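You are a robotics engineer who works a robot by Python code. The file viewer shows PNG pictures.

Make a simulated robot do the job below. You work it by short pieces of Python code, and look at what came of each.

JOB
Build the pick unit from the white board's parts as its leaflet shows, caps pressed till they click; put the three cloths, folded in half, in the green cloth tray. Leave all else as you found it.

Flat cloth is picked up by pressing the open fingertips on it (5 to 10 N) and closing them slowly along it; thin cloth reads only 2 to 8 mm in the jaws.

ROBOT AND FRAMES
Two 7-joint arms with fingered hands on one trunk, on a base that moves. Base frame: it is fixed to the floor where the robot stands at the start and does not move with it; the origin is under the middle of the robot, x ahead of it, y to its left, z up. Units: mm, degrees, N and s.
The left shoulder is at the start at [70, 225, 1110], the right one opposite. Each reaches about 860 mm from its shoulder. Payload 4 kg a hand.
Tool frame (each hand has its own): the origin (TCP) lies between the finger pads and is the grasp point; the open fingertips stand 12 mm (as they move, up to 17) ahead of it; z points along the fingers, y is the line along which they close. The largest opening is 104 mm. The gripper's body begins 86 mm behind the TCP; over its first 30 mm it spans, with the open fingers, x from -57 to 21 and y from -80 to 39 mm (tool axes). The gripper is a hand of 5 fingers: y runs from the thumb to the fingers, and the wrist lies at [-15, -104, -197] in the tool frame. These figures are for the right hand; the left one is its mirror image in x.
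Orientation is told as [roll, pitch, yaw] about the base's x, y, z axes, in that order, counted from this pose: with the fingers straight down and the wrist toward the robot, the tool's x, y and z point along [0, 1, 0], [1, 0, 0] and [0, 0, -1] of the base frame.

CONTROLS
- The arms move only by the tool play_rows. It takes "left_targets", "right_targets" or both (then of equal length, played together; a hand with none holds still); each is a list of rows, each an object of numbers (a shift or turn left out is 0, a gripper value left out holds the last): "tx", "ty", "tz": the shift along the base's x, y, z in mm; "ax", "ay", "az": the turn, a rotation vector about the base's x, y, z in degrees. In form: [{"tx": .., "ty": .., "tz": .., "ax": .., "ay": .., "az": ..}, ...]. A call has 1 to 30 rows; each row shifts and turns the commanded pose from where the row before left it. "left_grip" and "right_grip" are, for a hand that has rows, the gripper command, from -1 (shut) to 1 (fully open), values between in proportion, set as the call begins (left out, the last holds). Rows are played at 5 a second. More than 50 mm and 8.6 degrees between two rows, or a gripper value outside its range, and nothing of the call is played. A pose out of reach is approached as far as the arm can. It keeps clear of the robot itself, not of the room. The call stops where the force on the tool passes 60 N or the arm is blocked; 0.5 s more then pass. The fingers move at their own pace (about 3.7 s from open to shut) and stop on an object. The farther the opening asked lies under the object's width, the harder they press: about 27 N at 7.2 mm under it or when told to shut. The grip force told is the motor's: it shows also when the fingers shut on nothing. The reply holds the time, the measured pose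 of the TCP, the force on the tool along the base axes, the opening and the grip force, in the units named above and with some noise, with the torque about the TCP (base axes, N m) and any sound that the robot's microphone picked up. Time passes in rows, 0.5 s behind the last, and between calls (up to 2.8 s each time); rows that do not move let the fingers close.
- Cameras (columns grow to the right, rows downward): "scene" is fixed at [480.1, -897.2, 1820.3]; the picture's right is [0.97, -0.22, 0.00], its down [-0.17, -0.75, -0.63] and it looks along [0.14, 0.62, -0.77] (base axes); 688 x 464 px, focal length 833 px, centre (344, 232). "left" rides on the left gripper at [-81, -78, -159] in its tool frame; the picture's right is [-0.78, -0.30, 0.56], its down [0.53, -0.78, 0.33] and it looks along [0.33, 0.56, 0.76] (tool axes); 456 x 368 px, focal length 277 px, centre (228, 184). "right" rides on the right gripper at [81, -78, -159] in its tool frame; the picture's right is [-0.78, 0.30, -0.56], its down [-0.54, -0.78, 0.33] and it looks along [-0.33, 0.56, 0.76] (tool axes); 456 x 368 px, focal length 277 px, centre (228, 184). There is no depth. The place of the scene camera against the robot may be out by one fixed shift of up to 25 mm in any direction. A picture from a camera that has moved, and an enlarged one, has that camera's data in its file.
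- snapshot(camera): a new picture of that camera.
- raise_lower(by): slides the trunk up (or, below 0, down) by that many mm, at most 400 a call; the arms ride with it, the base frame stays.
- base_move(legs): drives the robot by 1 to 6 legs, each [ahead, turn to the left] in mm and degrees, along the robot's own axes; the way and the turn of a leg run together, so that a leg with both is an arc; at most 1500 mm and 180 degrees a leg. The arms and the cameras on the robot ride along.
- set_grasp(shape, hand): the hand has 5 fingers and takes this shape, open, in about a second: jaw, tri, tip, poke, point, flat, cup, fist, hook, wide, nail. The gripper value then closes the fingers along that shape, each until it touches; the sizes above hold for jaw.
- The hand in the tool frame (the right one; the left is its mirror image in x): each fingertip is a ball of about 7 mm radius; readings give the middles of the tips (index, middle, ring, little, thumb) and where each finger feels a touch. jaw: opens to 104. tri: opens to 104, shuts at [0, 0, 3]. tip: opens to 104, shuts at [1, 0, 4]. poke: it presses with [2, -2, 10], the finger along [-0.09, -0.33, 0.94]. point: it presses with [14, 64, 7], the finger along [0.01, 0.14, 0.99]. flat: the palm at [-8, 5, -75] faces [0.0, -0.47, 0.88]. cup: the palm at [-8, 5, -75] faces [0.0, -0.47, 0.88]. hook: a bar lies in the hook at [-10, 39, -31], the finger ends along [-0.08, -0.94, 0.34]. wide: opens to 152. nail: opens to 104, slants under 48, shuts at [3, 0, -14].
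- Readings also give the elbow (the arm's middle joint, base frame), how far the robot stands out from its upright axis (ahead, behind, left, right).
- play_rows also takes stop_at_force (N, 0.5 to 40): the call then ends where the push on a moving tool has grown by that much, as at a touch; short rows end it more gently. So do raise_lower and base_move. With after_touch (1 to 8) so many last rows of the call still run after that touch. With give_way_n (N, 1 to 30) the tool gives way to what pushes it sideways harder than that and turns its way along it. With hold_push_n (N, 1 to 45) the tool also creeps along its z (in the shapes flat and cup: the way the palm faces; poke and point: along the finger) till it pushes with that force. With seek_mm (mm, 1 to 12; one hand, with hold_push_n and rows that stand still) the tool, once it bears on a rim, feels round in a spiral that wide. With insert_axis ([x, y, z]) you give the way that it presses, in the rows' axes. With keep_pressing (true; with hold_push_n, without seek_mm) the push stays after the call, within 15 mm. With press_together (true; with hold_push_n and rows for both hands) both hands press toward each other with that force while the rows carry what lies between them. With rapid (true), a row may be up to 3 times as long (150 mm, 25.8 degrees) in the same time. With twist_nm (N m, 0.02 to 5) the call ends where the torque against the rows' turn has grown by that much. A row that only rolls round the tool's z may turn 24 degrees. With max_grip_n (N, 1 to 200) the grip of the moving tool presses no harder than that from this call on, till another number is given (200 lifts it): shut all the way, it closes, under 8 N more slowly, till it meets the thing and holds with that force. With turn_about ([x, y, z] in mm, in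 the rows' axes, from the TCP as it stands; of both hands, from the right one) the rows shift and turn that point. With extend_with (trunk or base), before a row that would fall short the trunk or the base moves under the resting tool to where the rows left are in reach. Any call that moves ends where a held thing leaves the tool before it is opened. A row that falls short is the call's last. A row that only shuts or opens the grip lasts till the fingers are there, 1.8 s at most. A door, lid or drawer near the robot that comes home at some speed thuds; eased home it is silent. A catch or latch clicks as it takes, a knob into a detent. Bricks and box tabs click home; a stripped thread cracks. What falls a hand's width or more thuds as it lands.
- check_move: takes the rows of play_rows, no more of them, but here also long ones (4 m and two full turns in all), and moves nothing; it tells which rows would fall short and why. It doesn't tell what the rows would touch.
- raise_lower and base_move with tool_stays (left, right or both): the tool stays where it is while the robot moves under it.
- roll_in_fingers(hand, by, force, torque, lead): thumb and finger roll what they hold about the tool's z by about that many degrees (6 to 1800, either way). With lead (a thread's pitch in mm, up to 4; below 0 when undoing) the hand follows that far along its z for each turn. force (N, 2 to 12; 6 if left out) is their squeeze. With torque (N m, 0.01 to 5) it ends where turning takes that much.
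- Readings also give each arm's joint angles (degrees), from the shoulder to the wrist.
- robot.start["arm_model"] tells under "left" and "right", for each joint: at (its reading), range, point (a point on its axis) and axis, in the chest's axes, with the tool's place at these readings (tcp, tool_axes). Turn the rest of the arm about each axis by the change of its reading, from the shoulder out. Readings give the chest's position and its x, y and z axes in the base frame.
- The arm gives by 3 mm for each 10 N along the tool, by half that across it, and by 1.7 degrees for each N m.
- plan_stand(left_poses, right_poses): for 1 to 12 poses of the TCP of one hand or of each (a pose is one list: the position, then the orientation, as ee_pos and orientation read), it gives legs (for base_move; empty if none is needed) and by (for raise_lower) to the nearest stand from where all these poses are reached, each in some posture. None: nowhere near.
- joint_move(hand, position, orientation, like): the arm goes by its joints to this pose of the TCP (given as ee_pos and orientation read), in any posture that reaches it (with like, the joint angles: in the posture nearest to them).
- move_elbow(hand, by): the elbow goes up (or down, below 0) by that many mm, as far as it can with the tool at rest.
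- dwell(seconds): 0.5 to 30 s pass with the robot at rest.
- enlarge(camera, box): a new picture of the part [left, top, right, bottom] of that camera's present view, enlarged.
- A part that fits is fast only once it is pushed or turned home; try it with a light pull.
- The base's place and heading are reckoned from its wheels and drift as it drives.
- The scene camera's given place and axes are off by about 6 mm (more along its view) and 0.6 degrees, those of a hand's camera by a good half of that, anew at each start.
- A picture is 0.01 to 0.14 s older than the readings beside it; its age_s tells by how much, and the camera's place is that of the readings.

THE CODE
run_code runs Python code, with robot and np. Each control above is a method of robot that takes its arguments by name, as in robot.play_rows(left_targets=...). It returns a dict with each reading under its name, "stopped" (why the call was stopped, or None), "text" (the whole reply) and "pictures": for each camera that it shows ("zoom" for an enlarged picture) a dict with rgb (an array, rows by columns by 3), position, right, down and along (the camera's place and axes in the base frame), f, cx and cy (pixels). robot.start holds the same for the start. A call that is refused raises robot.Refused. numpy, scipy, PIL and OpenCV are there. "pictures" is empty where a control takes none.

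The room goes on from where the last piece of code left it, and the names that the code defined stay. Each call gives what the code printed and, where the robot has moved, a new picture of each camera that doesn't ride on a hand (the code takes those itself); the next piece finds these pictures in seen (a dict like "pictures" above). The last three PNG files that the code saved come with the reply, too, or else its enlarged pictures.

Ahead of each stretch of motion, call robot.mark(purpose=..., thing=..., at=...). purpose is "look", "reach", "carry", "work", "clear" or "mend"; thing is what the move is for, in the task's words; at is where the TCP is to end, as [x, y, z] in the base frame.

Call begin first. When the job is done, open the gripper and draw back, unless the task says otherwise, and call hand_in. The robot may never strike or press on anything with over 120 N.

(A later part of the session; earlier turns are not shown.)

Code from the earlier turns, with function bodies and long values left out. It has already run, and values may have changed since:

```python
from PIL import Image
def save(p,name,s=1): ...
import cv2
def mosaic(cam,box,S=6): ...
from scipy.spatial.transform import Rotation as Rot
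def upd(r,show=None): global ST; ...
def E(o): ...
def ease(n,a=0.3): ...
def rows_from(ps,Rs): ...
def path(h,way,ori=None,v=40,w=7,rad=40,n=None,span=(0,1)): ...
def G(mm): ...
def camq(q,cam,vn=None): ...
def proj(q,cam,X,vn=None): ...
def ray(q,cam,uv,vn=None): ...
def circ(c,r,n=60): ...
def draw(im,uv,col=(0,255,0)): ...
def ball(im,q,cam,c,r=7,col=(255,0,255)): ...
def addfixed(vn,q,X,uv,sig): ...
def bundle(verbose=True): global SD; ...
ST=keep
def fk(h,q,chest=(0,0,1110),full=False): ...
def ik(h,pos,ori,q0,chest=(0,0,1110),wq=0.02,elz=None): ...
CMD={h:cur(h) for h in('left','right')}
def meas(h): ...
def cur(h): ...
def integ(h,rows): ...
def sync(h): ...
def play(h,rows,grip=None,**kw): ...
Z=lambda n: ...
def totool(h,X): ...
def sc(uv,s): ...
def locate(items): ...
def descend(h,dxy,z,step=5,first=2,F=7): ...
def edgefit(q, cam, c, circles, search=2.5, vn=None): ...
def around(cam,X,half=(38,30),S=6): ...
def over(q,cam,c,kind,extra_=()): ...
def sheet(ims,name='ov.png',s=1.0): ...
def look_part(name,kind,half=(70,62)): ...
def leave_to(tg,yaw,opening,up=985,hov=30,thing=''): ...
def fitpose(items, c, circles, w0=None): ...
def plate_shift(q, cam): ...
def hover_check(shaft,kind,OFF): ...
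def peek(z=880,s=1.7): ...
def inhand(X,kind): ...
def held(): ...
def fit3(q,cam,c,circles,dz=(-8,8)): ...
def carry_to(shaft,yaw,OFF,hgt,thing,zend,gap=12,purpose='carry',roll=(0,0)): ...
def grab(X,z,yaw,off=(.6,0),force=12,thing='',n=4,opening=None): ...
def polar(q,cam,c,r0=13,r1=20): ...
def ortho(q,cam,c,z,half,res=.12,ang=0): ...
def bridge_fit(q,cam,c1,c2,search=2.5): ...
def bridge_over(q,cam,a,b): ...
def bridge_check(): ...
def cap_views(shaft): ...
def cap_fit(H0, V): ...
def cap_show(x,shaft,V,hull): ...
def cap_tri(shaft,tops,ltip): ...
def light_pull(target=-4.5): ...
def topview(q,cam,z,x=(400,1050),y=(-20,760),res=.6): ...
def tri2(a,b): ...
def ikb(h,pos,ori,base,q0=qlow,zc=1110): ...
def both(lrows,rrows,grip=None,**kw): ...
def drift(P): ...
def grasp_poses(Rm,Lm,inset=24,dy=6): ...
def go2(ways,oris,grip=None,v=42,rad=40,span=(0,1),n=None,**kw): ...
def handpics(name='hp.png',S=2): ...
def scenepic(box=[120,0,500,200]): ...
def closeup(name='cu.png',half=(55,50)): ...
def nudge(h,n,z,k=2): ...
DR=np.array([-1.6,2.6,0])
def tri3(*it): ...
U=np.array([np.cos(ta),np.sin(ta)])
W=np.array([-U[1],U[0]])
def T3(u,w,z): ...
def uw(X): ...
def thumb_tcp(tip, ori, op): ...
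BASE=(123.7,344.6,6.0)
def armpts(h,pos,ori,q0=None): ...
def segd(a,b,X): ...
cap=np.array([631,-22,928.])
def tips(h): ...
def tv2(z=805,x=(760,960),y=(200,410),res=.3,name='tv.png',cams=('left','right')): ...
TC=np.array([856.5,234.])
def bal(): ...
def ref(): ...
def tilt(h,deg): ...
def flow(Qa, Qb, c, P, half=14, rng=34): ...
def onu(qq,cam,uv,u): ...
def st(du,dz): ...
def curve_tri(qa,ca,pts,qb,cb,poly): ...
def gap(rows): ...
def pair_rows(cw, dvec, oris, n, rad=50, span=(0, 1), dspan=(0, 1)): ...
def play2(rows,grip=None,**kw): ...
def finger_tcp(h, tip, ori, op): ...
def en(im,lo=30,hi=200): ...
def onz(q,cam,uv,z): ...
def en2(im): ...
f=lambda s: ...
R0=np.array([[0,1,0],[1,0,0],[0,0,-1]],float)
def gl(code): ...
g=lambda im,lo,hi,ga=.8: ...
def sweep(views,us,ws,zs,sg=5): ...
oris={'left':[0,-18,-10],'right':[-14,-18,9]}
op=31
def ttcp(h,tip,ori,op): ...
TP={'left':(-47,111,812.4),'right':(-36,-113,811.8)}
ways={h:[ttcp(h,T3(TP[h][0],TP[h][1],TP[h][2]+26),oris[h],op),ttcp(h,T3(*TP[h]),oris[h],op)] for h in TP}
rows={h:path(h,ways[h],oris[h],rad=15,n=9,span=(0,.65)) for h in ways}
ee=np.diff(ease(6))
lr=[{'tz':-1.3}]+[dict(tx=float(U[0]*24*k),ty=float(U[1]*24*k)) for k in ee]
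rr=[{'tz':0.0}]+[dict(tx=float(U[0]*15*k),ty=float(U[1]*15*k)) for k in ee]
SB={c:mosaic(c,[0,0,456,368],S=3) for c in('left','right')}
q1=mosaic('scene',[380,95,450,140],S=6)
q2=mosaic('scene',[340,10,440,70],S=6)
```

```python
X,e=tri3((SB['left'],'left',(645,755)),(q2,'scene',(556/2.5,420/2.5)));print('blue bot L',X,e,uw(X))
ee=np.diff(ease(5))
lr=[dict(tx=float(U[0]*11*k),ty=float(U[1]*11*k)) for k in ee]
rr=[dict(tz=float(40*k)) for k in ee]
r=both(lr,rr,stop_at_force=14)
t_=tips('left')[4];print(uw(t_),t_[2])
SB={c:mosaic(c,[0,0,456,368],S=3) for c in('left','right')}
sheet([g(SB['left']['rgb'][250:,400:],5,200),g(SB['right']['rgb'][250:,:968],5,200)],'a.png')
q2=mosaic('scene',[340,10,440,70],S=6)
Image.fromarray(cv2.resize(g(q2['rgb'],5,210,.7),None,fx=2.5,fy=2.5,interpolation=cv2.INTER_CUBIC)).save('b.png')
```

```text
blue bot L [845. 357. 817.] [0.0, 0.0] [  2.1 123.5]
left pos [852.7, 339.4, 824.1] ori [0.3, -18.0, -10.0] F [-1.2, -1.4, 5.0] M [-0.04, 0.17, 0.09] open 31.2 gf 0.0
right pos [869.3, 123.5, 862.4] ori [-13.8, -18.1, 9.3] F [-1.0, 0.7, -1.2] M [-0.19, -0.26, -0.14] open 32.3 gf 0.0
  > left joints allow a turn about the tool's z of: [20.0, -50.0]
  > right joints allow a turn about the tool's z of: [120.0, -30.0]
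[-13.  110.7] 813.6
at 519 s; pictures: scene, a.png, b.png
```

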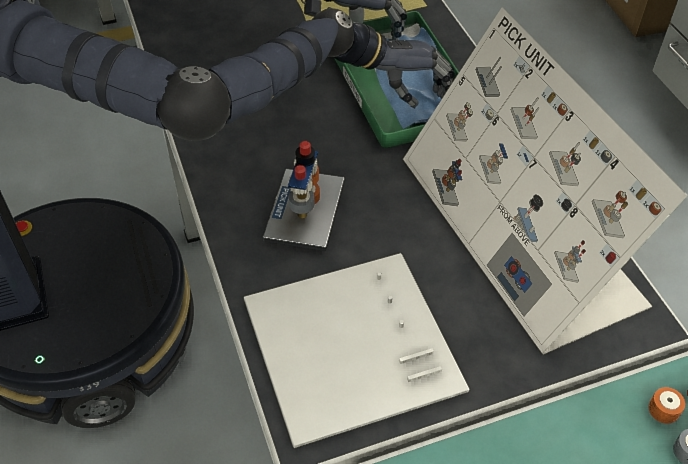

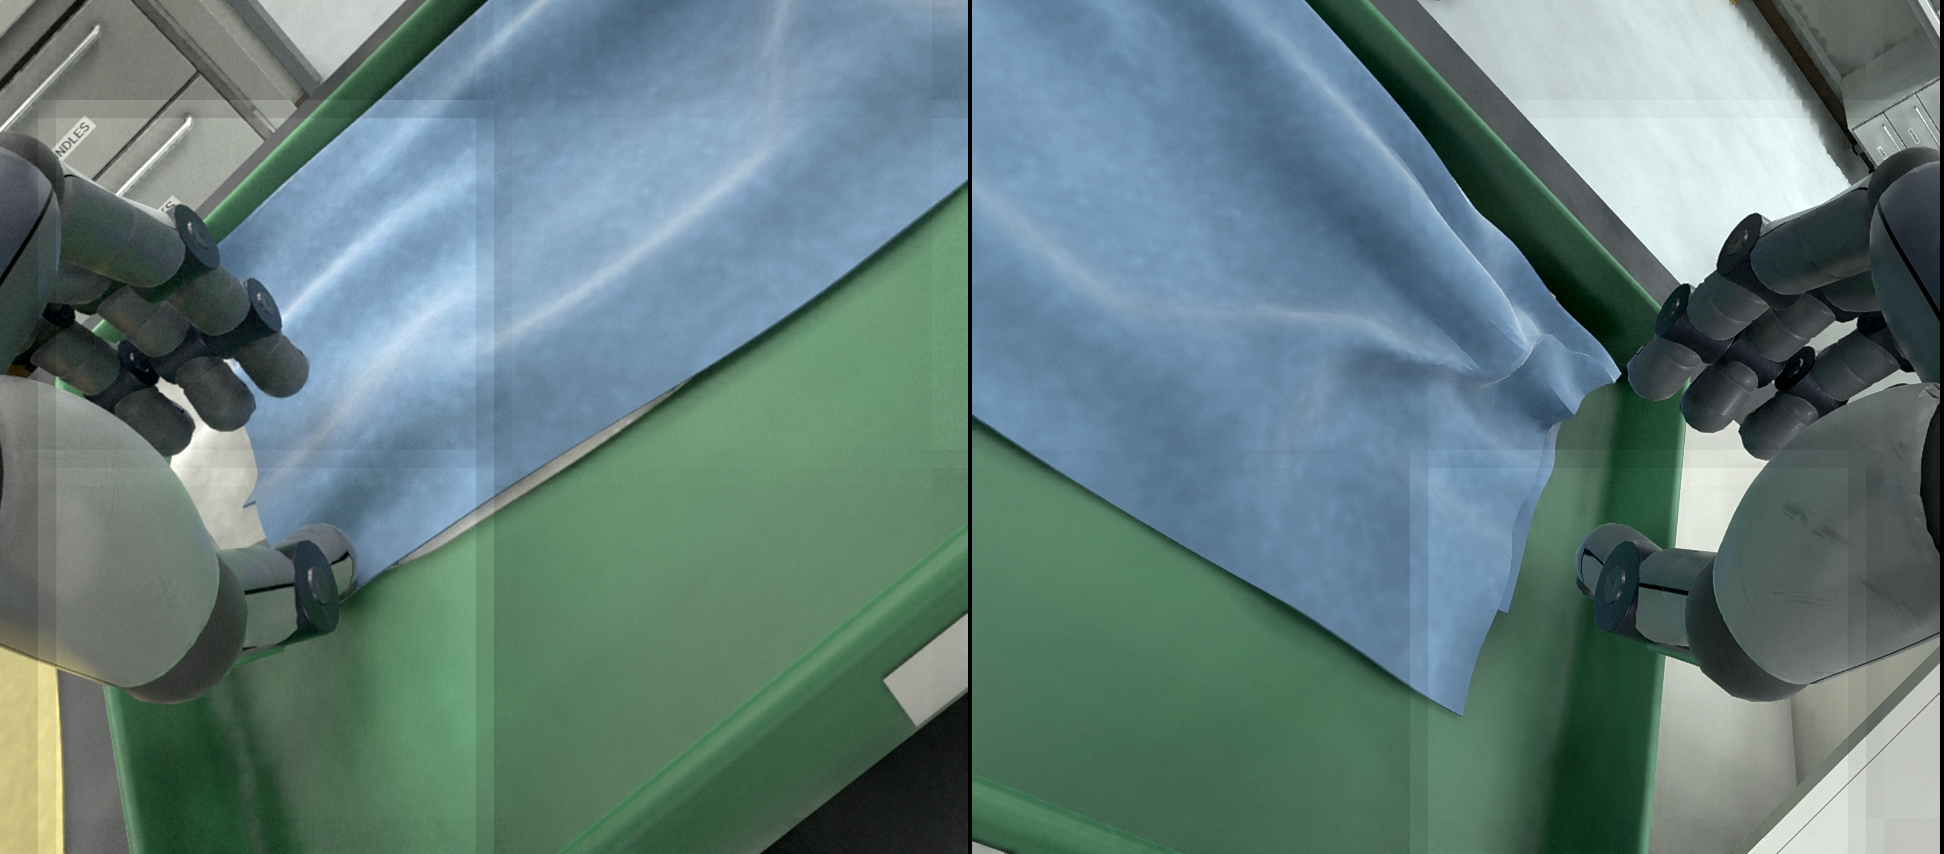

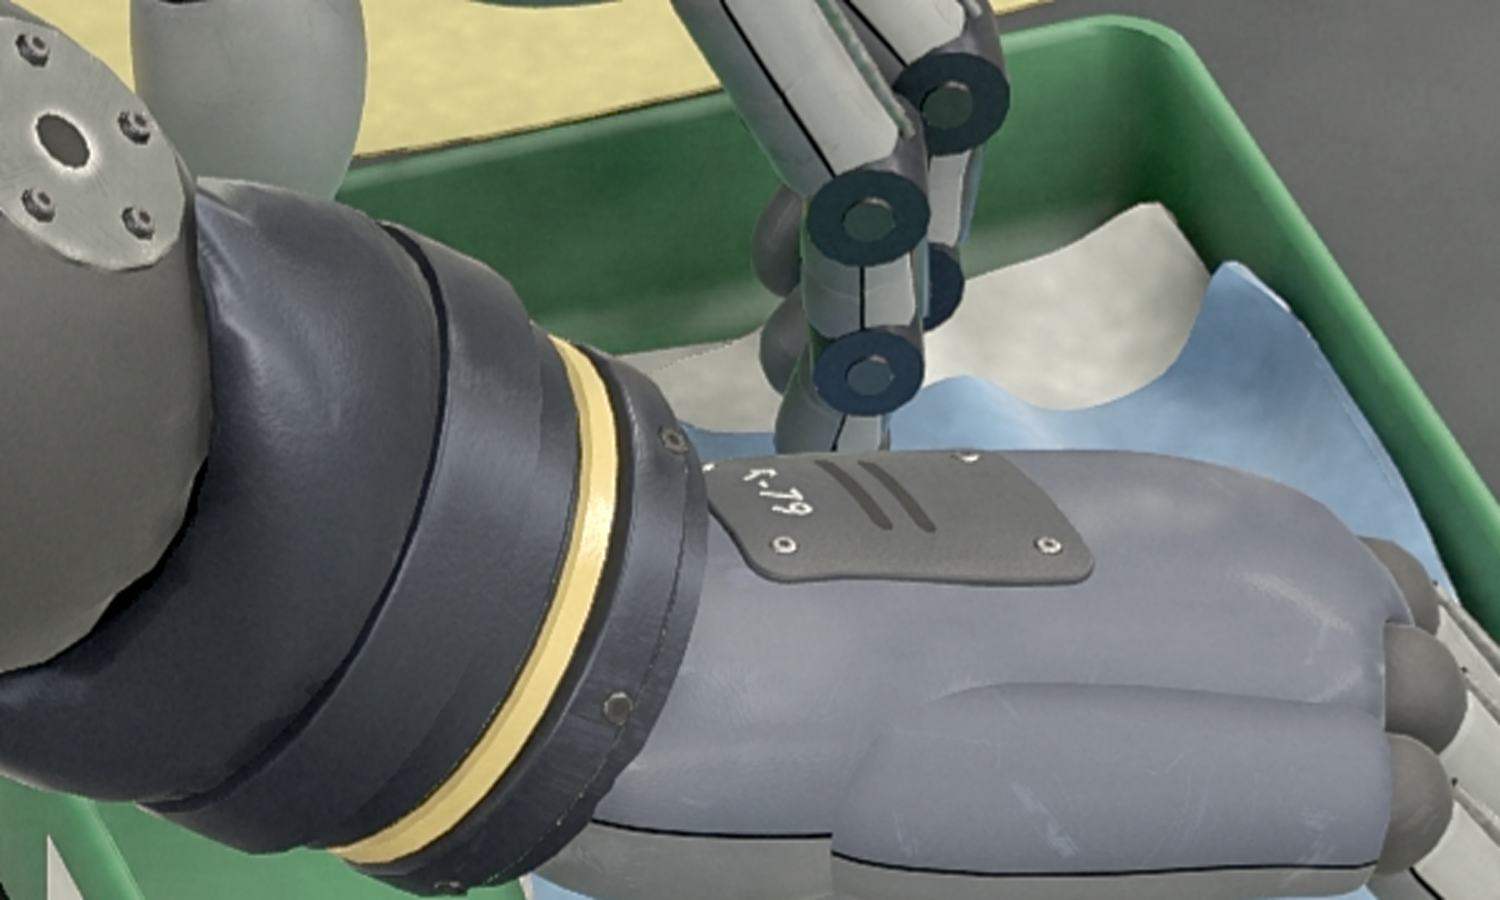

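```python
CMD['right']=meas('right')
oriR=[-4,-16,9]
wr=[ttcp('right',T3(-9,-90,840),oriR,31),ttcp('right',T3(-8,-88,813.6),oriR,31)]
robot.mark(purpose="mend",thing="cloths in the tray, drawn back from the far wall",at=[float(v) for v in (wr[-1]-np.r_[U*16,0]).round()])
# left thumb starts back while the right comes down
rr=path('right',wr,oriR,rad=12,n=6,span=(0,.7))
pL,qL=cur('left');tipL=pL+ (E([0,-18,-10]).as_matrix()@R0)@np.array([0,-23.5,3.4])
def thumb_rows(tip0,du,p_from,p_to,yaw,n,roll=0):
    s=ease(n);ps=[];qs_=[]
    for k in s:
        o_=[roll,p_from+(p_to-p_from)*k,yaw];ps.append(ttcp('',tip0+np.r_[U*du*k,0],o_,31));qs_.append(E(o_))
    return rows_from(np.array(ps),qs_)
lr=thumb_rows(tipL,-45,-18,-10,-10,13)
ee=np.diff(ease(6))
rr=rr+Z(1)+[dict(tx=float(-U[0]*17*k),ty=float(-U[1]*17*k)) for k in ee]
print(uw(tipL),tipL[2],len(lr),len(rr))
print(robot.check_move(left_targets=lr,right_targets=rr)['text'])
r=both(lr,rr,stop_at_force=14)
for h in TP: t_=tips(h)[4];print(h,uw(t_),t_[2])
SB={c:mosaic(c,[0,0,456,368],S=3) for c in('left','right')}
sheet([g(SB['left']['rgb'][250:,400:],5,200),g(SB['right']['rgb'][250:,:968],5,200)],'a.png')
q2=mosaic('scene',[340,10,440,70],S=6)
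Image.fromarray(cv2.resize(g(q2['rgb'],5,210,.7),None,fx=2,fy=2,interpolation=cv2.INTER_CUBIC)).save('b.png')
```

```text
[-13.1 111.6] 812.0045084767852 13 13
every row is in reach
left fingertips at the last pose, as now bent (base frame): [[830.0, 324.0, 819.0], [833.0, 341.0, 819.0], [836.0, 357.0, 823.0], [839.0, 372.0, 835.0], [787.0, 338.0, 812.0]]
right fingertips at the last pose, as now bent (base frame): [[885.0, 157.0, 825.0], [887.0, 140.0, 827.0], [888.0, 124.0, 832.0], [889.0, 109.0, 845.0], [841.0, 145.0, 814.0]]
left pos [809.4, 334.5, 821.9] ori [0.3, -10.2, -9.9] F [1.7, 0.3, 4.0] M [0.04, 0.33, -0.23] open 29.6 gf 0.0
right pos [862.8, 148.7, 824.8] ori [-4.0, -16.2, 8.8] F [2.1, -0.6, 4.8] M [0.19, 0.28, 0.15] open 30.8 gf 0.1
  > left joints allow a turn about the tool's z of: [30.0, -60.0]
  > right joints allow a turn about the tool's z of: [120.0, -20.0]
left [-58.1 110.9] 813.4
right [-24.  -85.6] 815.4
at 523 s; pictures: scene, a.png, b.png
```

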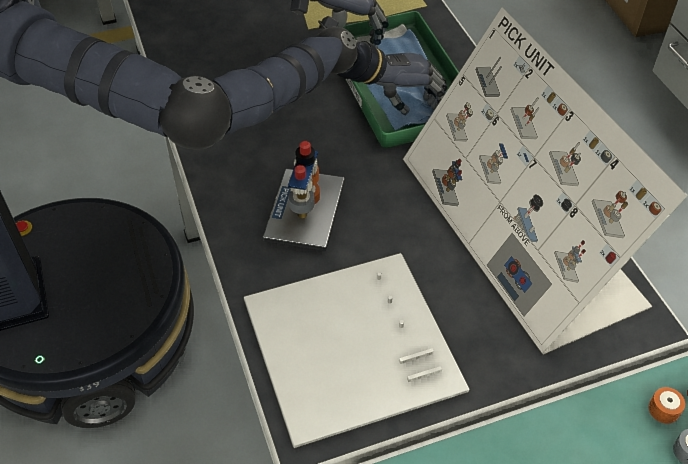

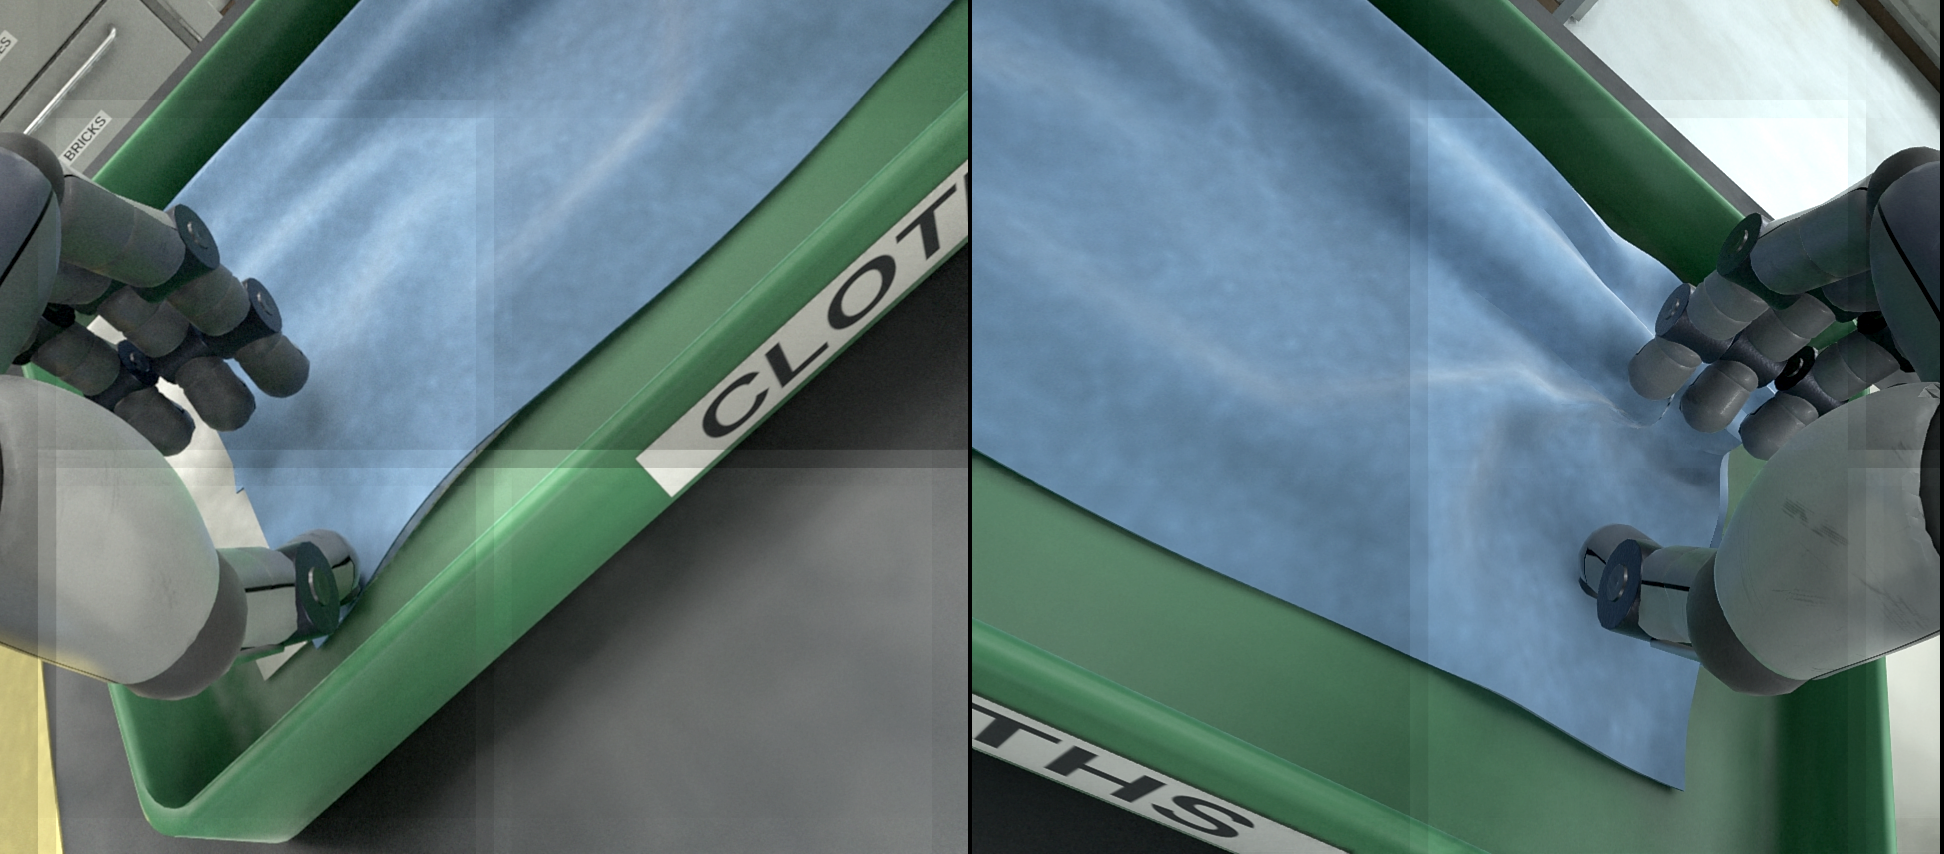

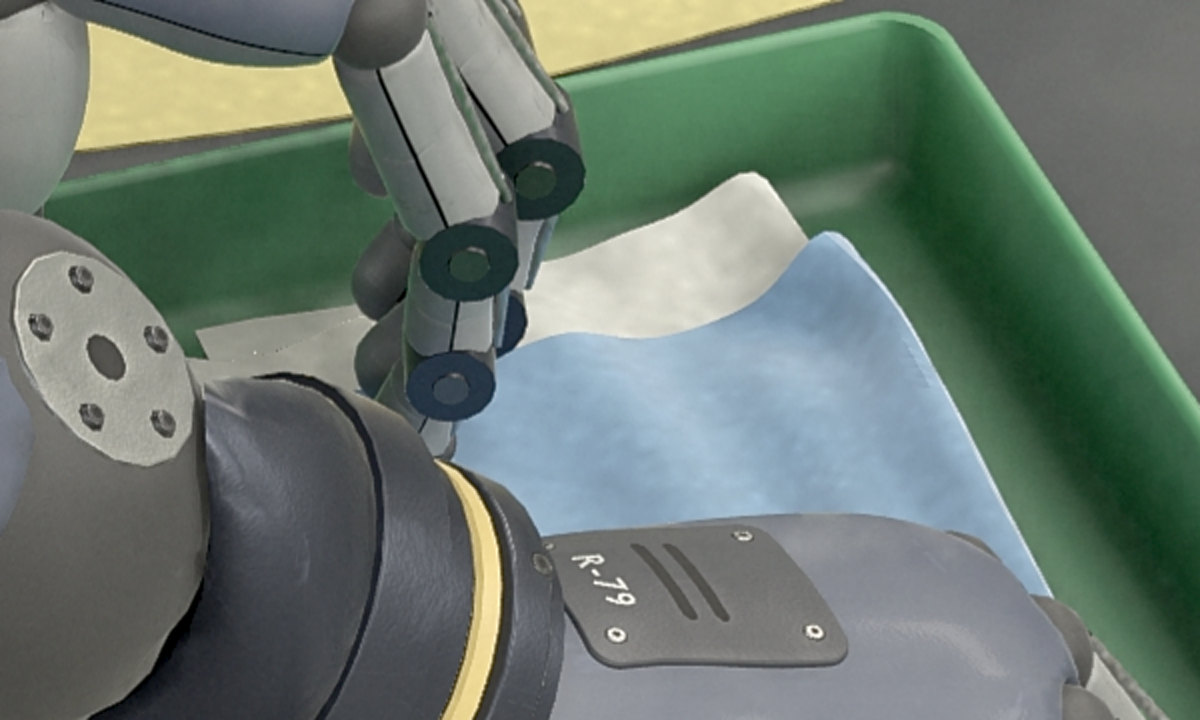

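```python
print([l for l in ST['text'].split('\n') if l.startswith(('stands out','robot x','trunk','chest'))])
for ori_ in ([0,0,-3],[-8,0,-12],[-12,-3,-18],[0,-8,-10]):
    for u_ in (45,55):
        q,e,P=armpts('left',T3(u_,100,824),ori_);print(ori_,u_,np.round(q),round(e,1))
for ori_ in ([0,3,9],[-10,3,9]):
    q,e,P=armpts('right',T3(42,-100,824),ori_);print(ori_,np.round(q),round(e,1),round(segd(P[3],P[5],cap)))
print(robot.plan_stand(left_poses=[[*T3(55,100,824),0,2,-3]],right_poses=[[*T3(45,-100,824),0,2,9]]))
save(mosaic('scene',[0,0,420,464],S=2),'a.png')
```

```text
['trunk travel left (down, up): [-606.0, 334.0]', 'robot x, y, heading: [123.7, 344.6, 6.0]', 'stands out: [760.0, 270.0, 310.0, 520.0]', 'chest position: [121.9, 345.5, 1111.5]', 'chest axes: [[0.9943, 0.1065, 0.0007], [-0.1065, 0.9943, -0.0002], [-0.0007, 0.0001, 1.0]]']
[0, 0, -3] 45 [ 80. -22. -78.   7.  57. -45.  28.] 8.4
[0, 0, -3] 55 [ 80. -21. -78.   7.  57. -44.  28.] 12.5
[-8, 0, -12] 45 [ 79. -18. -69.   7.  67. -43.   9.] 7.5
[-8, 0, -12] 55 [ 79. -18. -69.   7.  67. -41.   9.] 11.8
[-12, -3, -18] 45 [ 78. -16. -62.   7.  73. -41.  -4.] 6.2
[-12, -3, -18] 55 [ 78. -16. -62.   7.  73. -39.  -5.] 10.7
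[0, -8, -10] 45 [ 78. -14. -83.  22.  55. -42.  30.] 0.0
[0, -8, -10] 55 [ 79. -20. -77.   8.  58. -38.  20.] 1.8
[0, 3, 9] [ 79.  29. -81.  44.  72. -52.  15.] 0.0 138
[-10, 3, 9] [ 81.  27. -89.  47.  65. -54.  22.] 0.0 152
{'stopped': None, 'text': 'legs: [[0.0, -26.6], [167.7, 0.0], [0.0, 26.6]]\nby: 0.0', 'legs': [[0.0, -26.6], [167.7, 0.0], [0.0, 26.6]], 'by': 0.0, 'pictures': {}}
at 523 s; pictures: scene, a.png
```

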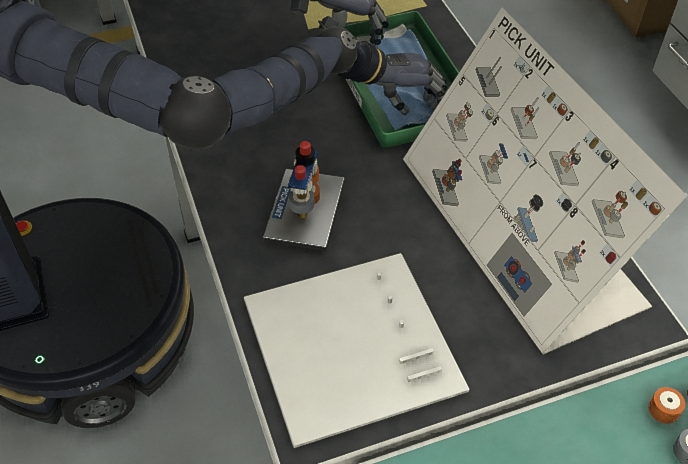

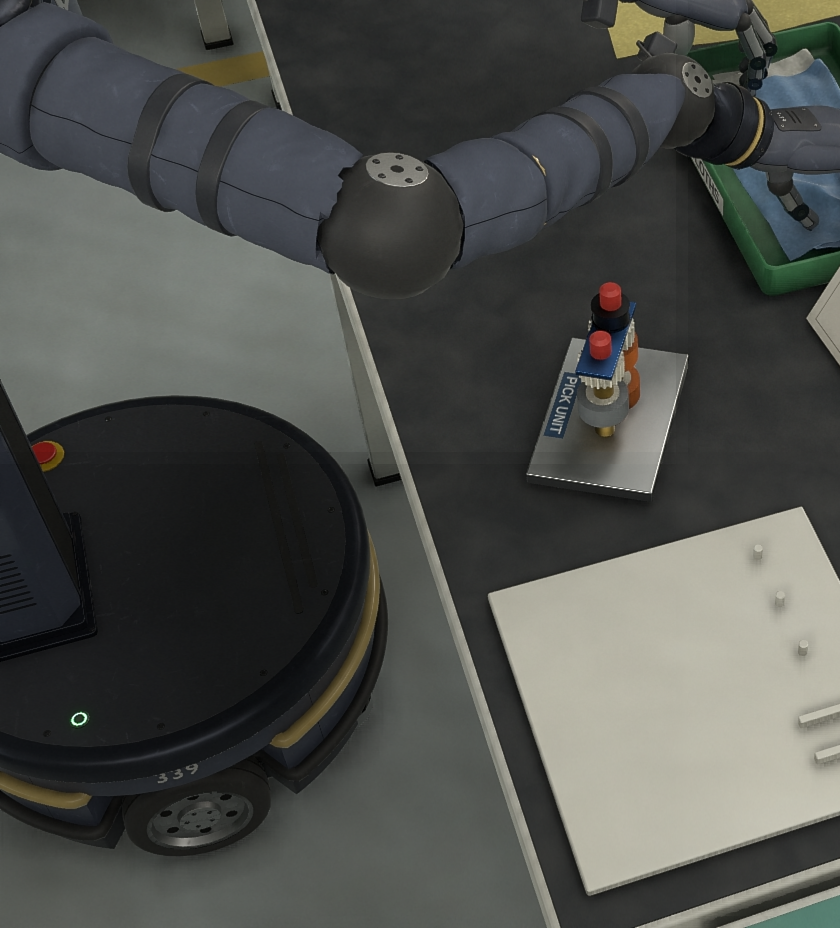

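```python
B0=BASE;a_=np.radians(6);B1=(123.7+50*np.cos(a_),344.6+50*np.sin(a_),6.0)
q,e,P=armpts('right',np.array(ST['right_ee_pos'])+[0,0,45],ST['right_orientation'])
print('now',[round(segd(P[3]+[d*np.cos(a_),d*np.sin(a_),0],P[5]+[d*np.cos(a_),d*np.sin(a_),0],cap)) for d in (0,25,50)],P[3].round(),ST['right_elbow'])
BASE=B1
for h,p,o_ in [('left',T3(55,100,824),[0,2,-3]),('left',T3(65,100,945),[0,-20,-3]),('left',T3(-45,100,830),[0,-10,-3]),('right',T3(45,-108,824),[-10,2,9]),('right',T3(60,-99,945),[0,-20,9]),('right',T3(10,-99,880),[0,-20,9]),('right',T3(-45,-99,830),[0,-10,9]),('right',T3(-45,-99,830),[0,-20,9]),('right',T3(53,-99,840),[0,-12,9]),('right',T3(-130,-99,930),[0,-12,9]),('right',[848,459,812],[0,0,10.6]),('left',[832,664,812],[0,0,-1.4])]:
    q,e,P=armpts(h,p,o_);print(h,np.round(p),o_,np.round(q),round(e,1),round(segd(P[3],P[5],cap)),round(segd(P[1],P[3],cap)),P[3].round())
BASE=B0
qq=robot.snapshot(camera='scene')['pictures']['scene'];print('leg foot',onz(qq,'scene',(192,240),0).round())
```

```text
now [143, 141, 141] [ 477.  -74. 1089.] [479.0, -67.0, 1068.0]
left [900. 339. 824.] [0, 2, -3] [ 80. -13. -83.  28.  56. -56.  39.] 0.0 430 565 [ 540.  521. 1055.]
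left [910. 341. 945.] [0, -20, -3] [ 88.   2. -89.  62.  37. -58.  67.] 0.0 436 654 [ 549.  605. 1098.]
left [801. 328. 830.] [0, -10, -3] [ 79.   7. -93.  81.  33. -69.  78.] 0.0 382 671 [ 539.  632. 1043.]
right [913. 132. 824.] [-10, 2, 9] [ 84.  38. -96.  68.  61. -54.  35.] 0.0 143 171 [ 554.  -26. 1080.]
right [927. 142. 945.] [0, -20, 9] [ 91.  50. -94.  85.  50. -42.  51.] 0.0 178 226 [ 516.  -83. 1113.]
right [877. 137. 880.] [0, -20, 9] [ 84.  57. -95.  96.  35. -41.  65.] 0.0 129 229 [ 490. -109. 1086.]
right [823. 131. 830.] [0, -10, 9] [ 83.  59. -99. 101.  41. -45.  62.] 0.0 114 239 [ 478. -119. 1083.]
right [823. 131. 830.] [0, -20, 9] [ 75.  62. -94. 106.  21. -42.  75.] 0.0 94 244 [ 460. -131. 1064.]
right [920. 141. 840.] [0, -12, 9] [ 84.  46. -98.  77.  52. -38.  50.] 0.0 127 188 [ 530.  -64. 1081.]
right [738. 121. 930.] [0, -12, 9] [ 91.  73. -93. 124.  48. -58.  60.] 0.0 197 317 [ 412. -163. 1111.]
right [848 459 812] [0, 0, 10.6] [ 81.   5. -94.  61.  51. -61.  63.] 0.0 226 226 [ 591.  161. 1056.]
left [832 664 812] [0, 0, -1.4] [ 79.  42. -90.  76.  62. -49.  37.] 0.0 715 753 [ 451.  812. 1061.]
leg foot [409. 625.   0.]
at 523 s; pictures: none, as the robot has not moved
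```

```python
robot.mark(purpose="mend",thing="fold of the blue cloth, gripped to lay it anew",at=[float(v) for v in T3(45,-105,870).round()])
for h in TP: CMD[h]=meas(h)
rows=[dict(tz=float(50*k)) for k in np.diff(ease(5))]
r=both(rows,rows)
r=upd(robot.base_move(legs=[[50,0]]),['left','right'])
print([l for l in ST['text'].split('\n') if l.startswith('robot x')])
BASE=tuple(ST['robot x, y, heading']);print(BASE)
for h in TP: CMD[h]=meas(h)
SA={c:mosaic(c,[0,0,456,368],S=3) for c in('left','right')};SA['scene']=mosaic('scene',[320,5,470,150],S=6)
sheet([g(SA['left']['rgb'][250:,400:],5,200),g(SA['right']['rgb'][250:,:968],5,200)],'a.png');Image.fromarray(g(SA['scene']['rgb'],10,220)).save('b.png')
```

```text
left pos [809.6, 334.2, 868.9] ori [0.3, -10.2, -10.0] F [-0.1, -0.5, -0.1] M [0.12, 0.05, 0.04] open 32.7 gf 0.1
right pos [862.7, 148.1, 872.8] ori [-4.0, -16.2, 8.8] F [0.0, 2.1, 0.9] M [-0.24, 0.27, -0.41] open 31.5 gf 0.0
  > left joints allow a turn about the tool's z of: [80.0, -60.0]
  > right joints allow a turn about the tool's z of: [120.0, -20.0]
left pos [859.2, 340.1, 868.5] ori [0.3, -10.1, -9.9] F [2.4, -0.3, 0.2] M [0.13, 0.44, -0.12] open 32.7 gf 0.0
right pos [912.5, 153.9, 872.6] ori [-4.0, -16.1, 8.9] F [0.0, 0.7, 1.5] M [-0.14, 0.27, -0.11] open 31.5 gf 0.0
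['robot x, y, heading: [169.7, 350.6, 6.1]']
(169.7, 350.6, 6.1)
at 527 s; pictures: scene, a.png, b.png
```

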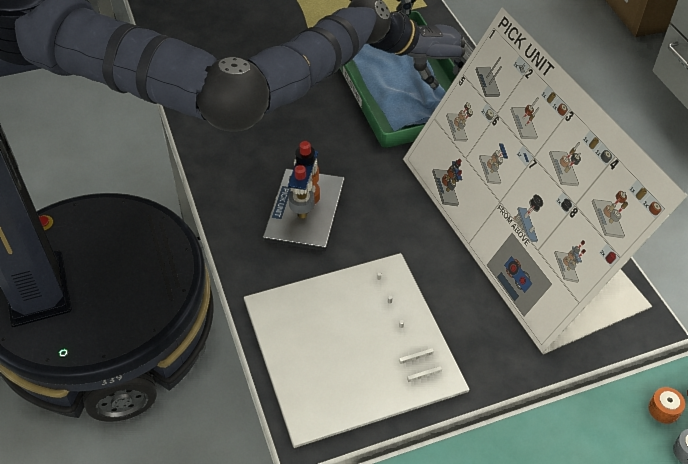

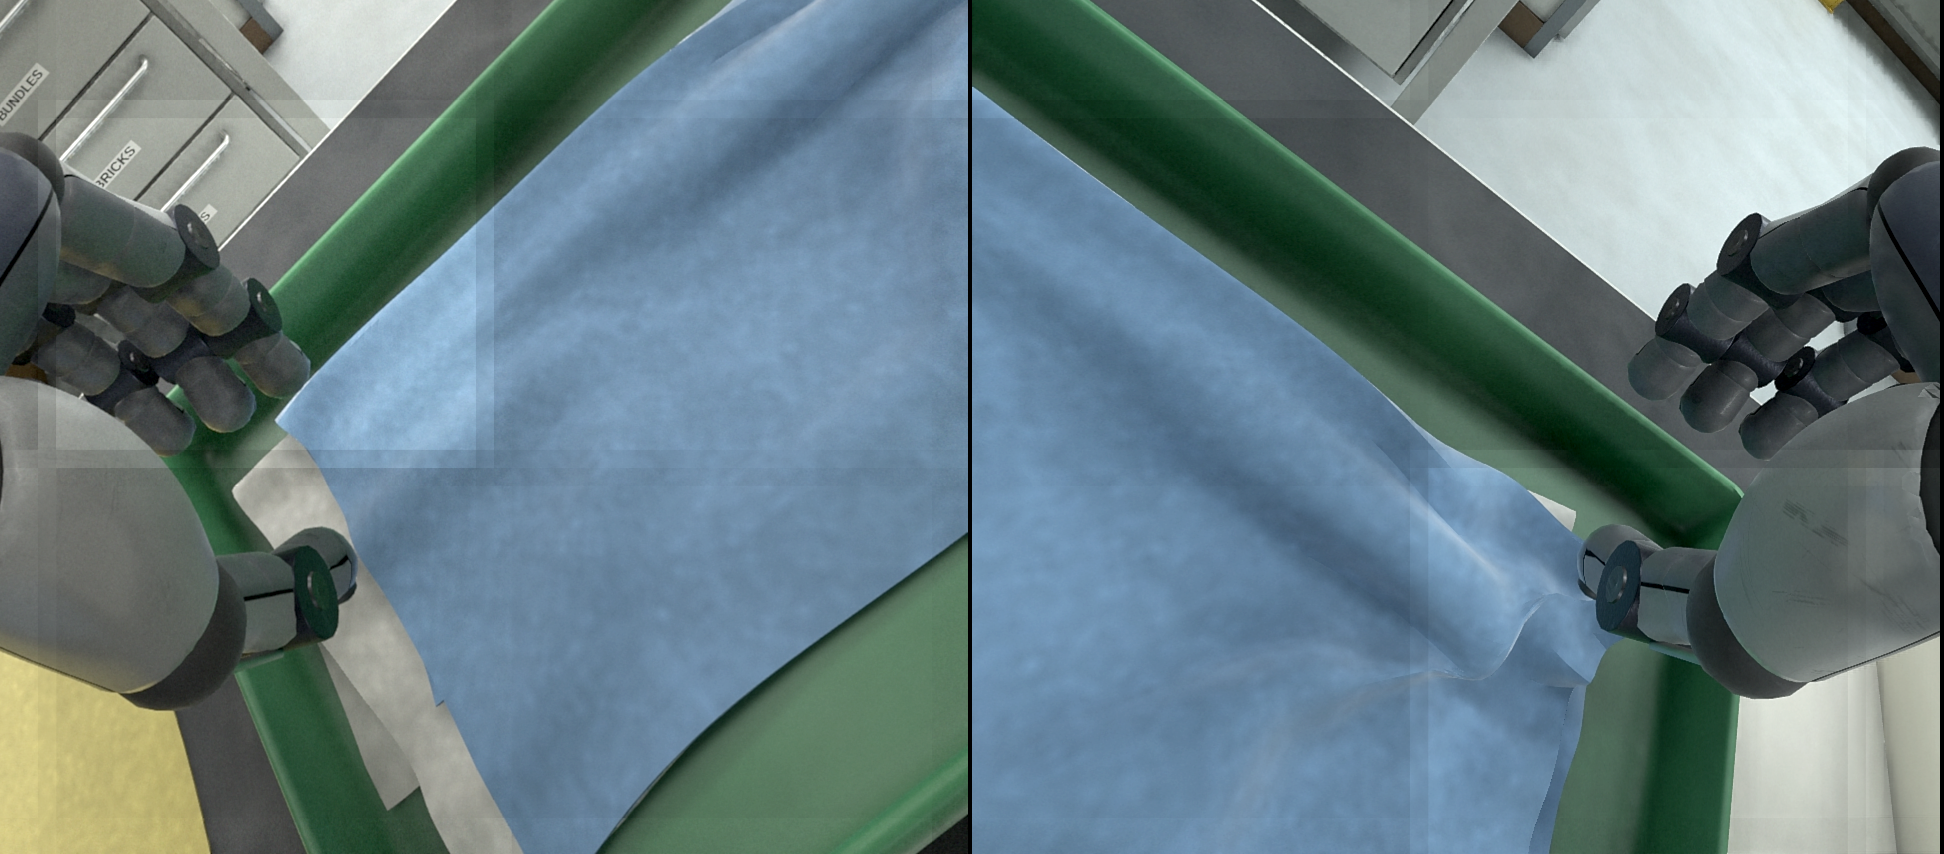

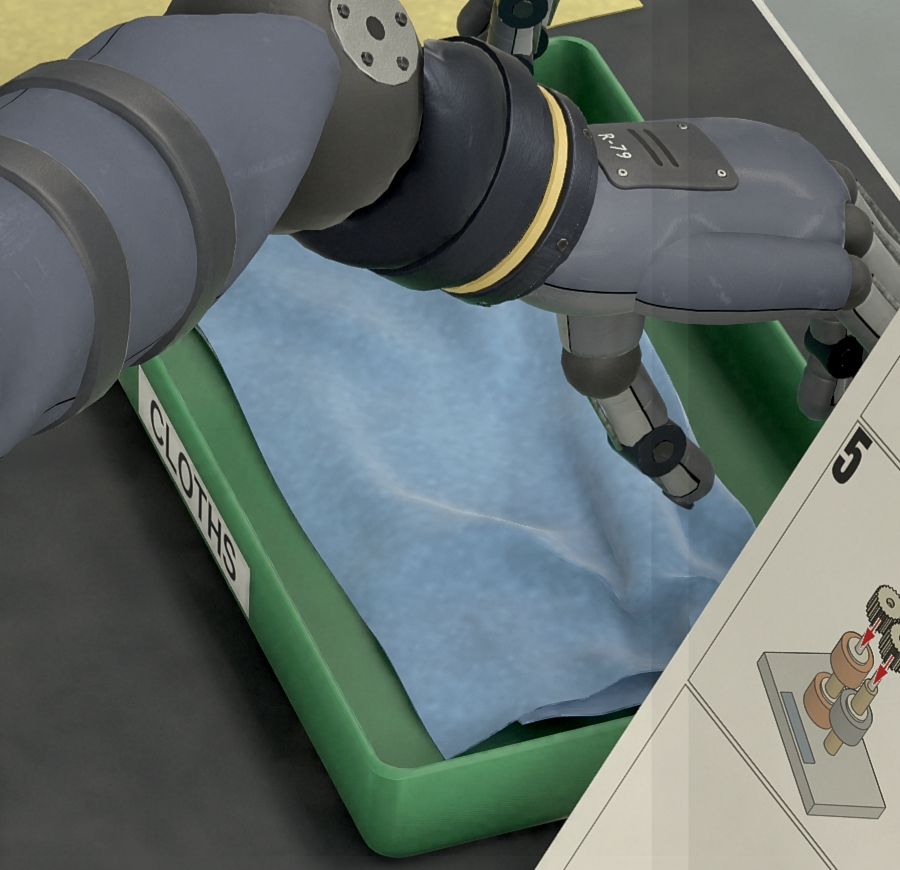

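```python
t_=tips('right');print(proj(SA['scene'],'scene',t_[[4,0]]+[0,0,3.7]-DR).round(),proj(SA['scene'],'scene',t_[[4,0]]-DR).round())
# fixed points seen before and after the step
for nm,c,a_,b_ in [('blue fold L','left',(276+400,420+250),None),]:
    for z in (822,826,830): print(nm,z,uw(onz(SA[c],c,a_,z)))
X,e=tri3((SA['left'],'left',(276+400,420+250)),(q2,'scene',(830/2,233/2)));print('blue fold L',X,e,uw(X))
X,e=tri3((SA['left'],'left',(232+400,490+250)),(q2,'scene',(752/2,173/2)));print('white fold L',X,e,uw(X))
X,e=tri3((SA['left'],'left',(387+400,810+250)),(q2,'scene',(197/2,330/2)));print('white bot L',X,e,uw(X))
X,e=tri3((SA['left'],'left',(435+400,707+250)),(SB['left'],'left',(236+400,491+250)));print('blue bot L',X,e,uw(X))
X,e=tri3((SA['left'],'left',(435+400,707+250)),(q2,'scene',(357/2,392/2)));print('blue bot L',X,e,uw(X))
def sweep2(v1,v2,us,ws,zs,sg=4):
    uu,ww=np.meshgrid(us,ws,indexing='ij');base=TC+uu[...,None]*U+ww[...,None]*W;best=[]
    G_=[q['rgb'].astype(np.float32).mean(2) for q,c in (v1,v2)]
    for z in zs:
        ims=[]
        for (q,c),gg in zip((v1,v2),G_):
            P=np.c_[base.reshape(-1,2),np.full(uu.size,z)]-(DR if c=='scene' else 0)
            uv=proj(q,c,P).reshape(*uu.shape,2).astype(np.float32)
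            im=cv2.remap(gg,uv[...,0],uv[...,1],cv2.INTER_LINEAR,borderValue=0)
            im=cv2.GaussianBlur(im,(0,0),1.2)-cv2.GaussianBlur(im,(0,0),5)
            ims.append(im/np.sqrt(cv2.GaussianBlur(im*im,(0,0),sg*2)+1e-3))
        best.append(cv2.GaussianBlur(ims[0]*ims[1],(0,0),sg*2))
    best=np.array(best);return np.array(zs)[best.argmax(0)],best.max(0)
us=np.arange(-10,85,.5);ws=np.arange(-135,135,.5);zs=np.arange(803,840,.75)
print('u      ',' '.join(('%d'%x).rjust(2) for x in us[20::10]))
for nm,v1,v2,wl in [('LR',(SA['left'],'left'),(SA['right'],'right'),(60,30,0,-30,-60)),('LL',(SA['left'],'left'),(SB['left'],'left'),(110,100,90,70,40)),('RR',(SA['right'],'right'),(SB['right'],'right'),(-40,-60,-80,-90,-100)),('RS',(SA['right'],'right'),(SA['scene'],'scene'),(-60,-70,-80,-90,-100,-110))]:
    H_,C_=sweep2(v1,v2,us,ws,zs)
    for w_ in wl:
        j=np.argmin(abs(ws-w_));print(nm,str(w_).rjust(4),' '.join(('%d'%(H_[i,j]-800) if C_[i,j]>.45 else '.').rjust(2) for i in range(20,len(us),10)))
qr=mosaic('right',[120,200,240,340],S=6);Image.fromarray(g(qr['rgb'],20,170,1)).save('a.png')
```

```text
[[682. 462.]
 [814. 382.]] [[681. 472.]
 [812. 392.]]
blue fold L 822 [ 68.8 118.3]
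blue fold L 826 [ 65. 117.]
blue fold L 830 [ 61.3 115.6]
blue fold L [910. 358. 825.] [0.1, 0.1] [ 66.8 117.4]
white fold L [904. 384. 819.] [0.1, 0.1] [ 63.7 143.9]
white bot L [809. 382. 805.] [1.3, 1.3] [-31.  152.3]
blue bot L [818. 355. 814.] [0.7, 0.7] [-25.  124.5]
blue bot L [827. 361. 803.] [5.2, 5.2] [-15.4 129.5]
u        0  5 10 15 20 25 30 35 40 45 50 55 60 65 70 75 80
LR   60  .  .  .  .  .  .  .  .  .  .  . 35 31 27 24  . 35
LR   30  .  .  . 19 17  . 21 25 25 24 37 33 30 27  .  . 36
LR    0 12 11 12 12 15 20 27 27 27 26 37 33 30  .  .  . 37
LR  -30 11 11 15 14 12  8 29 30 27 24 34 32  .  .  .  . 39
LR  -60 15 12 21 16 12  . 30 27 25 37 32 27 24  .  . 20 16
LL  110  .  .  .  .  . 36 35  .  .  .  .  .  .  .  .  .  .
LL  100  .  .  .  . 39  .  .  .  .  .  .  .  .  .  .  .  .
LL   90  .  .  .  .  .  . 14 12  .  .  .  . 29 28 27  .  .
LL   70 12 12 12  .  . 19 18 18 21 22 23  . 30 29  .  .  .
LL   40 14 13 14 16 16 16 16 21  .  .  7 31 30 30  .  . 30
RR  -40 19 18 16 15 26 11 30 30 29 28 33 33  .  .  .  . 33
RR  -60  .  .  . 18 15  . 29 28 27 32 31 30  .  .  3  3 30
RR  -80  . 19 19 18  .  .  .  .  .  .  .  .  .  .  .  . 31
RR  -90 18 17  . 29 27  .  . 26 24  .  .  .  .  .  .  .  .
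RR -100 22  .  .  .  .  .  4  .  .  .  .  .  .  .  .  .  .
RS  -60 21  . 29 18  6 39 38 23 21  . 27 25 21 16  .  .  .
RS  -70 22 22 22 18 17  .  . 22 21  . 33 28  .  .  .  .  .
RS  -80  . 23 22  .  .  .  . 23  .  .  .  .  .  .  .  .  .
RS  -90  . 11  9  .  .  .  .  .  .  .  .  .  .  .  .  .  .
RS -100  . 12  .  .  .  .  .  .  .  .  .  .  .  .  .  .  .
RS -110  .  .  .  .  .  .  .  .  .  .  .  .  .  .  .  .  .
at 527 s; pictures: a.png
```

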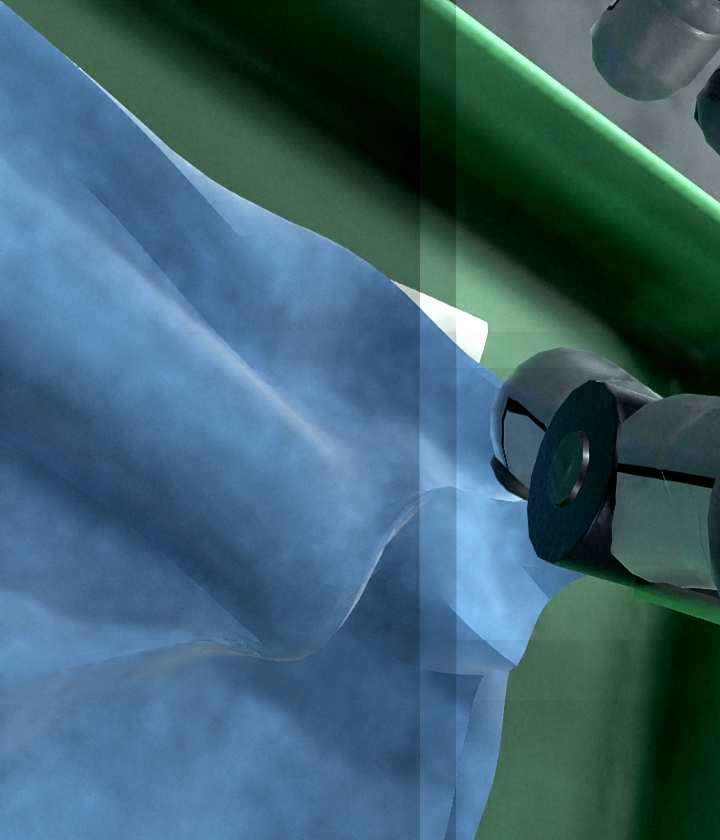

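```python
for nm,a_,z in [('white top L',(268+400,680+250),807),('blue top L',(318+400,647+250),809)]: print(nm,uw(onz(SB['left'],'left',a_,z)))
for nm,a_,z in [('white fold R',(488,323),811),('outline',(330,238),824),('outline',(420,305),824),('outline',(490,372),824),('outline',(200,172),826),('valley',(400,400),823),('lobe',(320,450),828),('lobe',(200,340),829),('end notch',(517,667),822)]: print(nm,uw(onz(qr,'right',a_,z)))
def both2(lr,rr,gl=None,gr=None,**kw):
    if gl is not None: kw['left_grip']=gl
    if gr is not None: kw['right_grip']=gr
    return both(lr,rr,**kw)
def tip_rows(h,keys,n,op):
    # keys: list of (thumb tip position, orientation); smooth through them from the present pose
    p0,q0=cur(h);P_=[p0]+[ttcp(h,t_,o_,op) for t_,o_ in keys];Q_=[q0]+[E(o_) for t_,o_ in keys]
    ps=[p0];qs_=[q0]
    for i,m in enumerate(n):
        rv=(Q_[i+1]*Q_[i].inv()).as_rotvec()
        for k in ease(m)[1:]:
            ps.append(P_[i]+(P_[i+1]-P_[i])*k);qs_.append(Rot.from_rotvec(rv*k)*Q_[i])
    return rows_from(np.array(ps),qs_)
for h in TP: CMD[h]=meas(h)
oL=[0,-17,-6]
lr=tip_rows('left',[(T3(27,104,813.8),oL),(T3(13,104,813.8),oL)],[7,4],32)
oR=[-5,0,10]
rr=path('right',[T3(50,-86,862),T3(50,-86,846)],oR,n=11,rad=10,span=(0,.8))
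print(robot.check_move(left_targets=lr,right_targets=rr)['text'])
```

```text
white top L [-64.3 140.2]
blue top L [-67.9 125.3]
white fold R [  71.7 -105.8]
outline [ 58.9 -71. ]
outline [ 57.7 -87. ]
outline [  54.7 -100.5]
outline [ 55.  -50.2]
valley [ 44.1 -88.8]
lobe [ 28.9 -77.7]
lobe [ 32.6 -57.9]
end notch [  20.6 -116.6]
every row is in reach
left fingertips at the last pose, as now bent (base frame): [[901.0, 329.0, 827.0], [903.0, 346.0, 827.0], [904.0, 361.0, 831.0], [904.0, 378.0, 843.0], [858.0, 339.0, 814.0]]
right fingertips at the last pose, as now bent (base frame): [[937.0, 164.0, 842.0], [940.0, 147.0, 844.0], [943.0, 131.0, 849.0], [948.0, 117.0, 862.0], [892.0, 150.0, 844.0]]
at 527 s; pictures: scene
```

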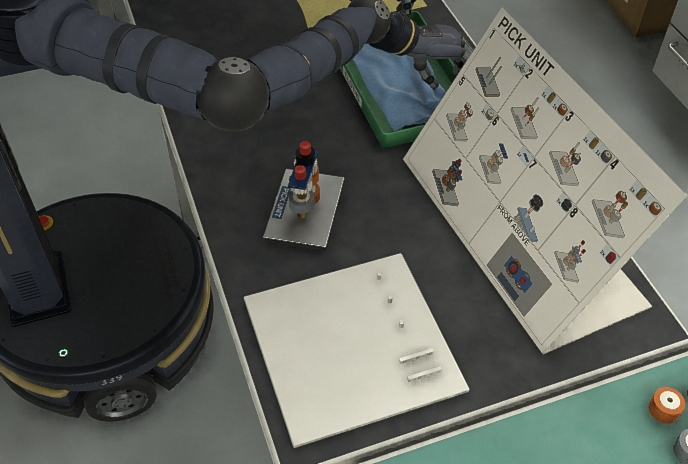

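```python
lr=tip_rows('left',[(T3(27,104,813.8),oL),(T3(13,104,813.8),oL)],[7,4],32)
rr=path('right',[T3(51,-86,862),T3(51,-86,846)],oR,n=11,rad=10,span=(0,.8))
r=both2(lr,rr,None,G(15),stop_at_force=14)
for h in TP: print(h,[(tuple(uw(x)),x[2]) for x in tips(h)[[0,1,4]]])
SB={c:mosaic(c,[0,0,456,368],S=3) for c in('left','right')}
sheet([g(SB['left']['rgb'][250:,400:],5,200),g(SB['right']['rgb'][250:,:968],5,200)],'a.png')
q2=mosaic('scene',[340,10,470,130],S=6);Image.fromarray(g(q2['rgb'],5,210,.7)).save('b.png')
```

```text
left pos [879.5, 337.1, 824.4] ori [0.0, -17.1, -6.1] F [0.7, 0.4, 1.5] M [0.11, 0.15, -0.18] open 30.0 gf 0.0
right pos [916.0, 154.0, 846.4] ori [-5.2, 0.1, 10.0] F [0.1, 0.8, -0.1] M [-0.35, 0.04, -0.16] open 14.8 gf 0.0
  > left joints allow a turn about the tool's z of: [30.0, -50.0]
  > right joints allow a turn about the tool's z of: [90.0, -60.0]
left [((np.float64(54.1), np.float64(88.8)), np.float64(826.9)), ((np.float64(58.3), np.float64(105.8)), np.float64(826.2)), ((np.float64(14.8), np.float64(104.0)), np.float64(815.2))]
right [((np.float64(63.7), np.float64(-79.8)), np.float64(841.4)), ((np.float64(65.5), np.float64(-96.7)), np.float64(843.3)), ((np.float64(34.9), np.float64(-86.6)), np.float64(843.9))]
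at 531 s; pictures: scene, a.png, b.png
```

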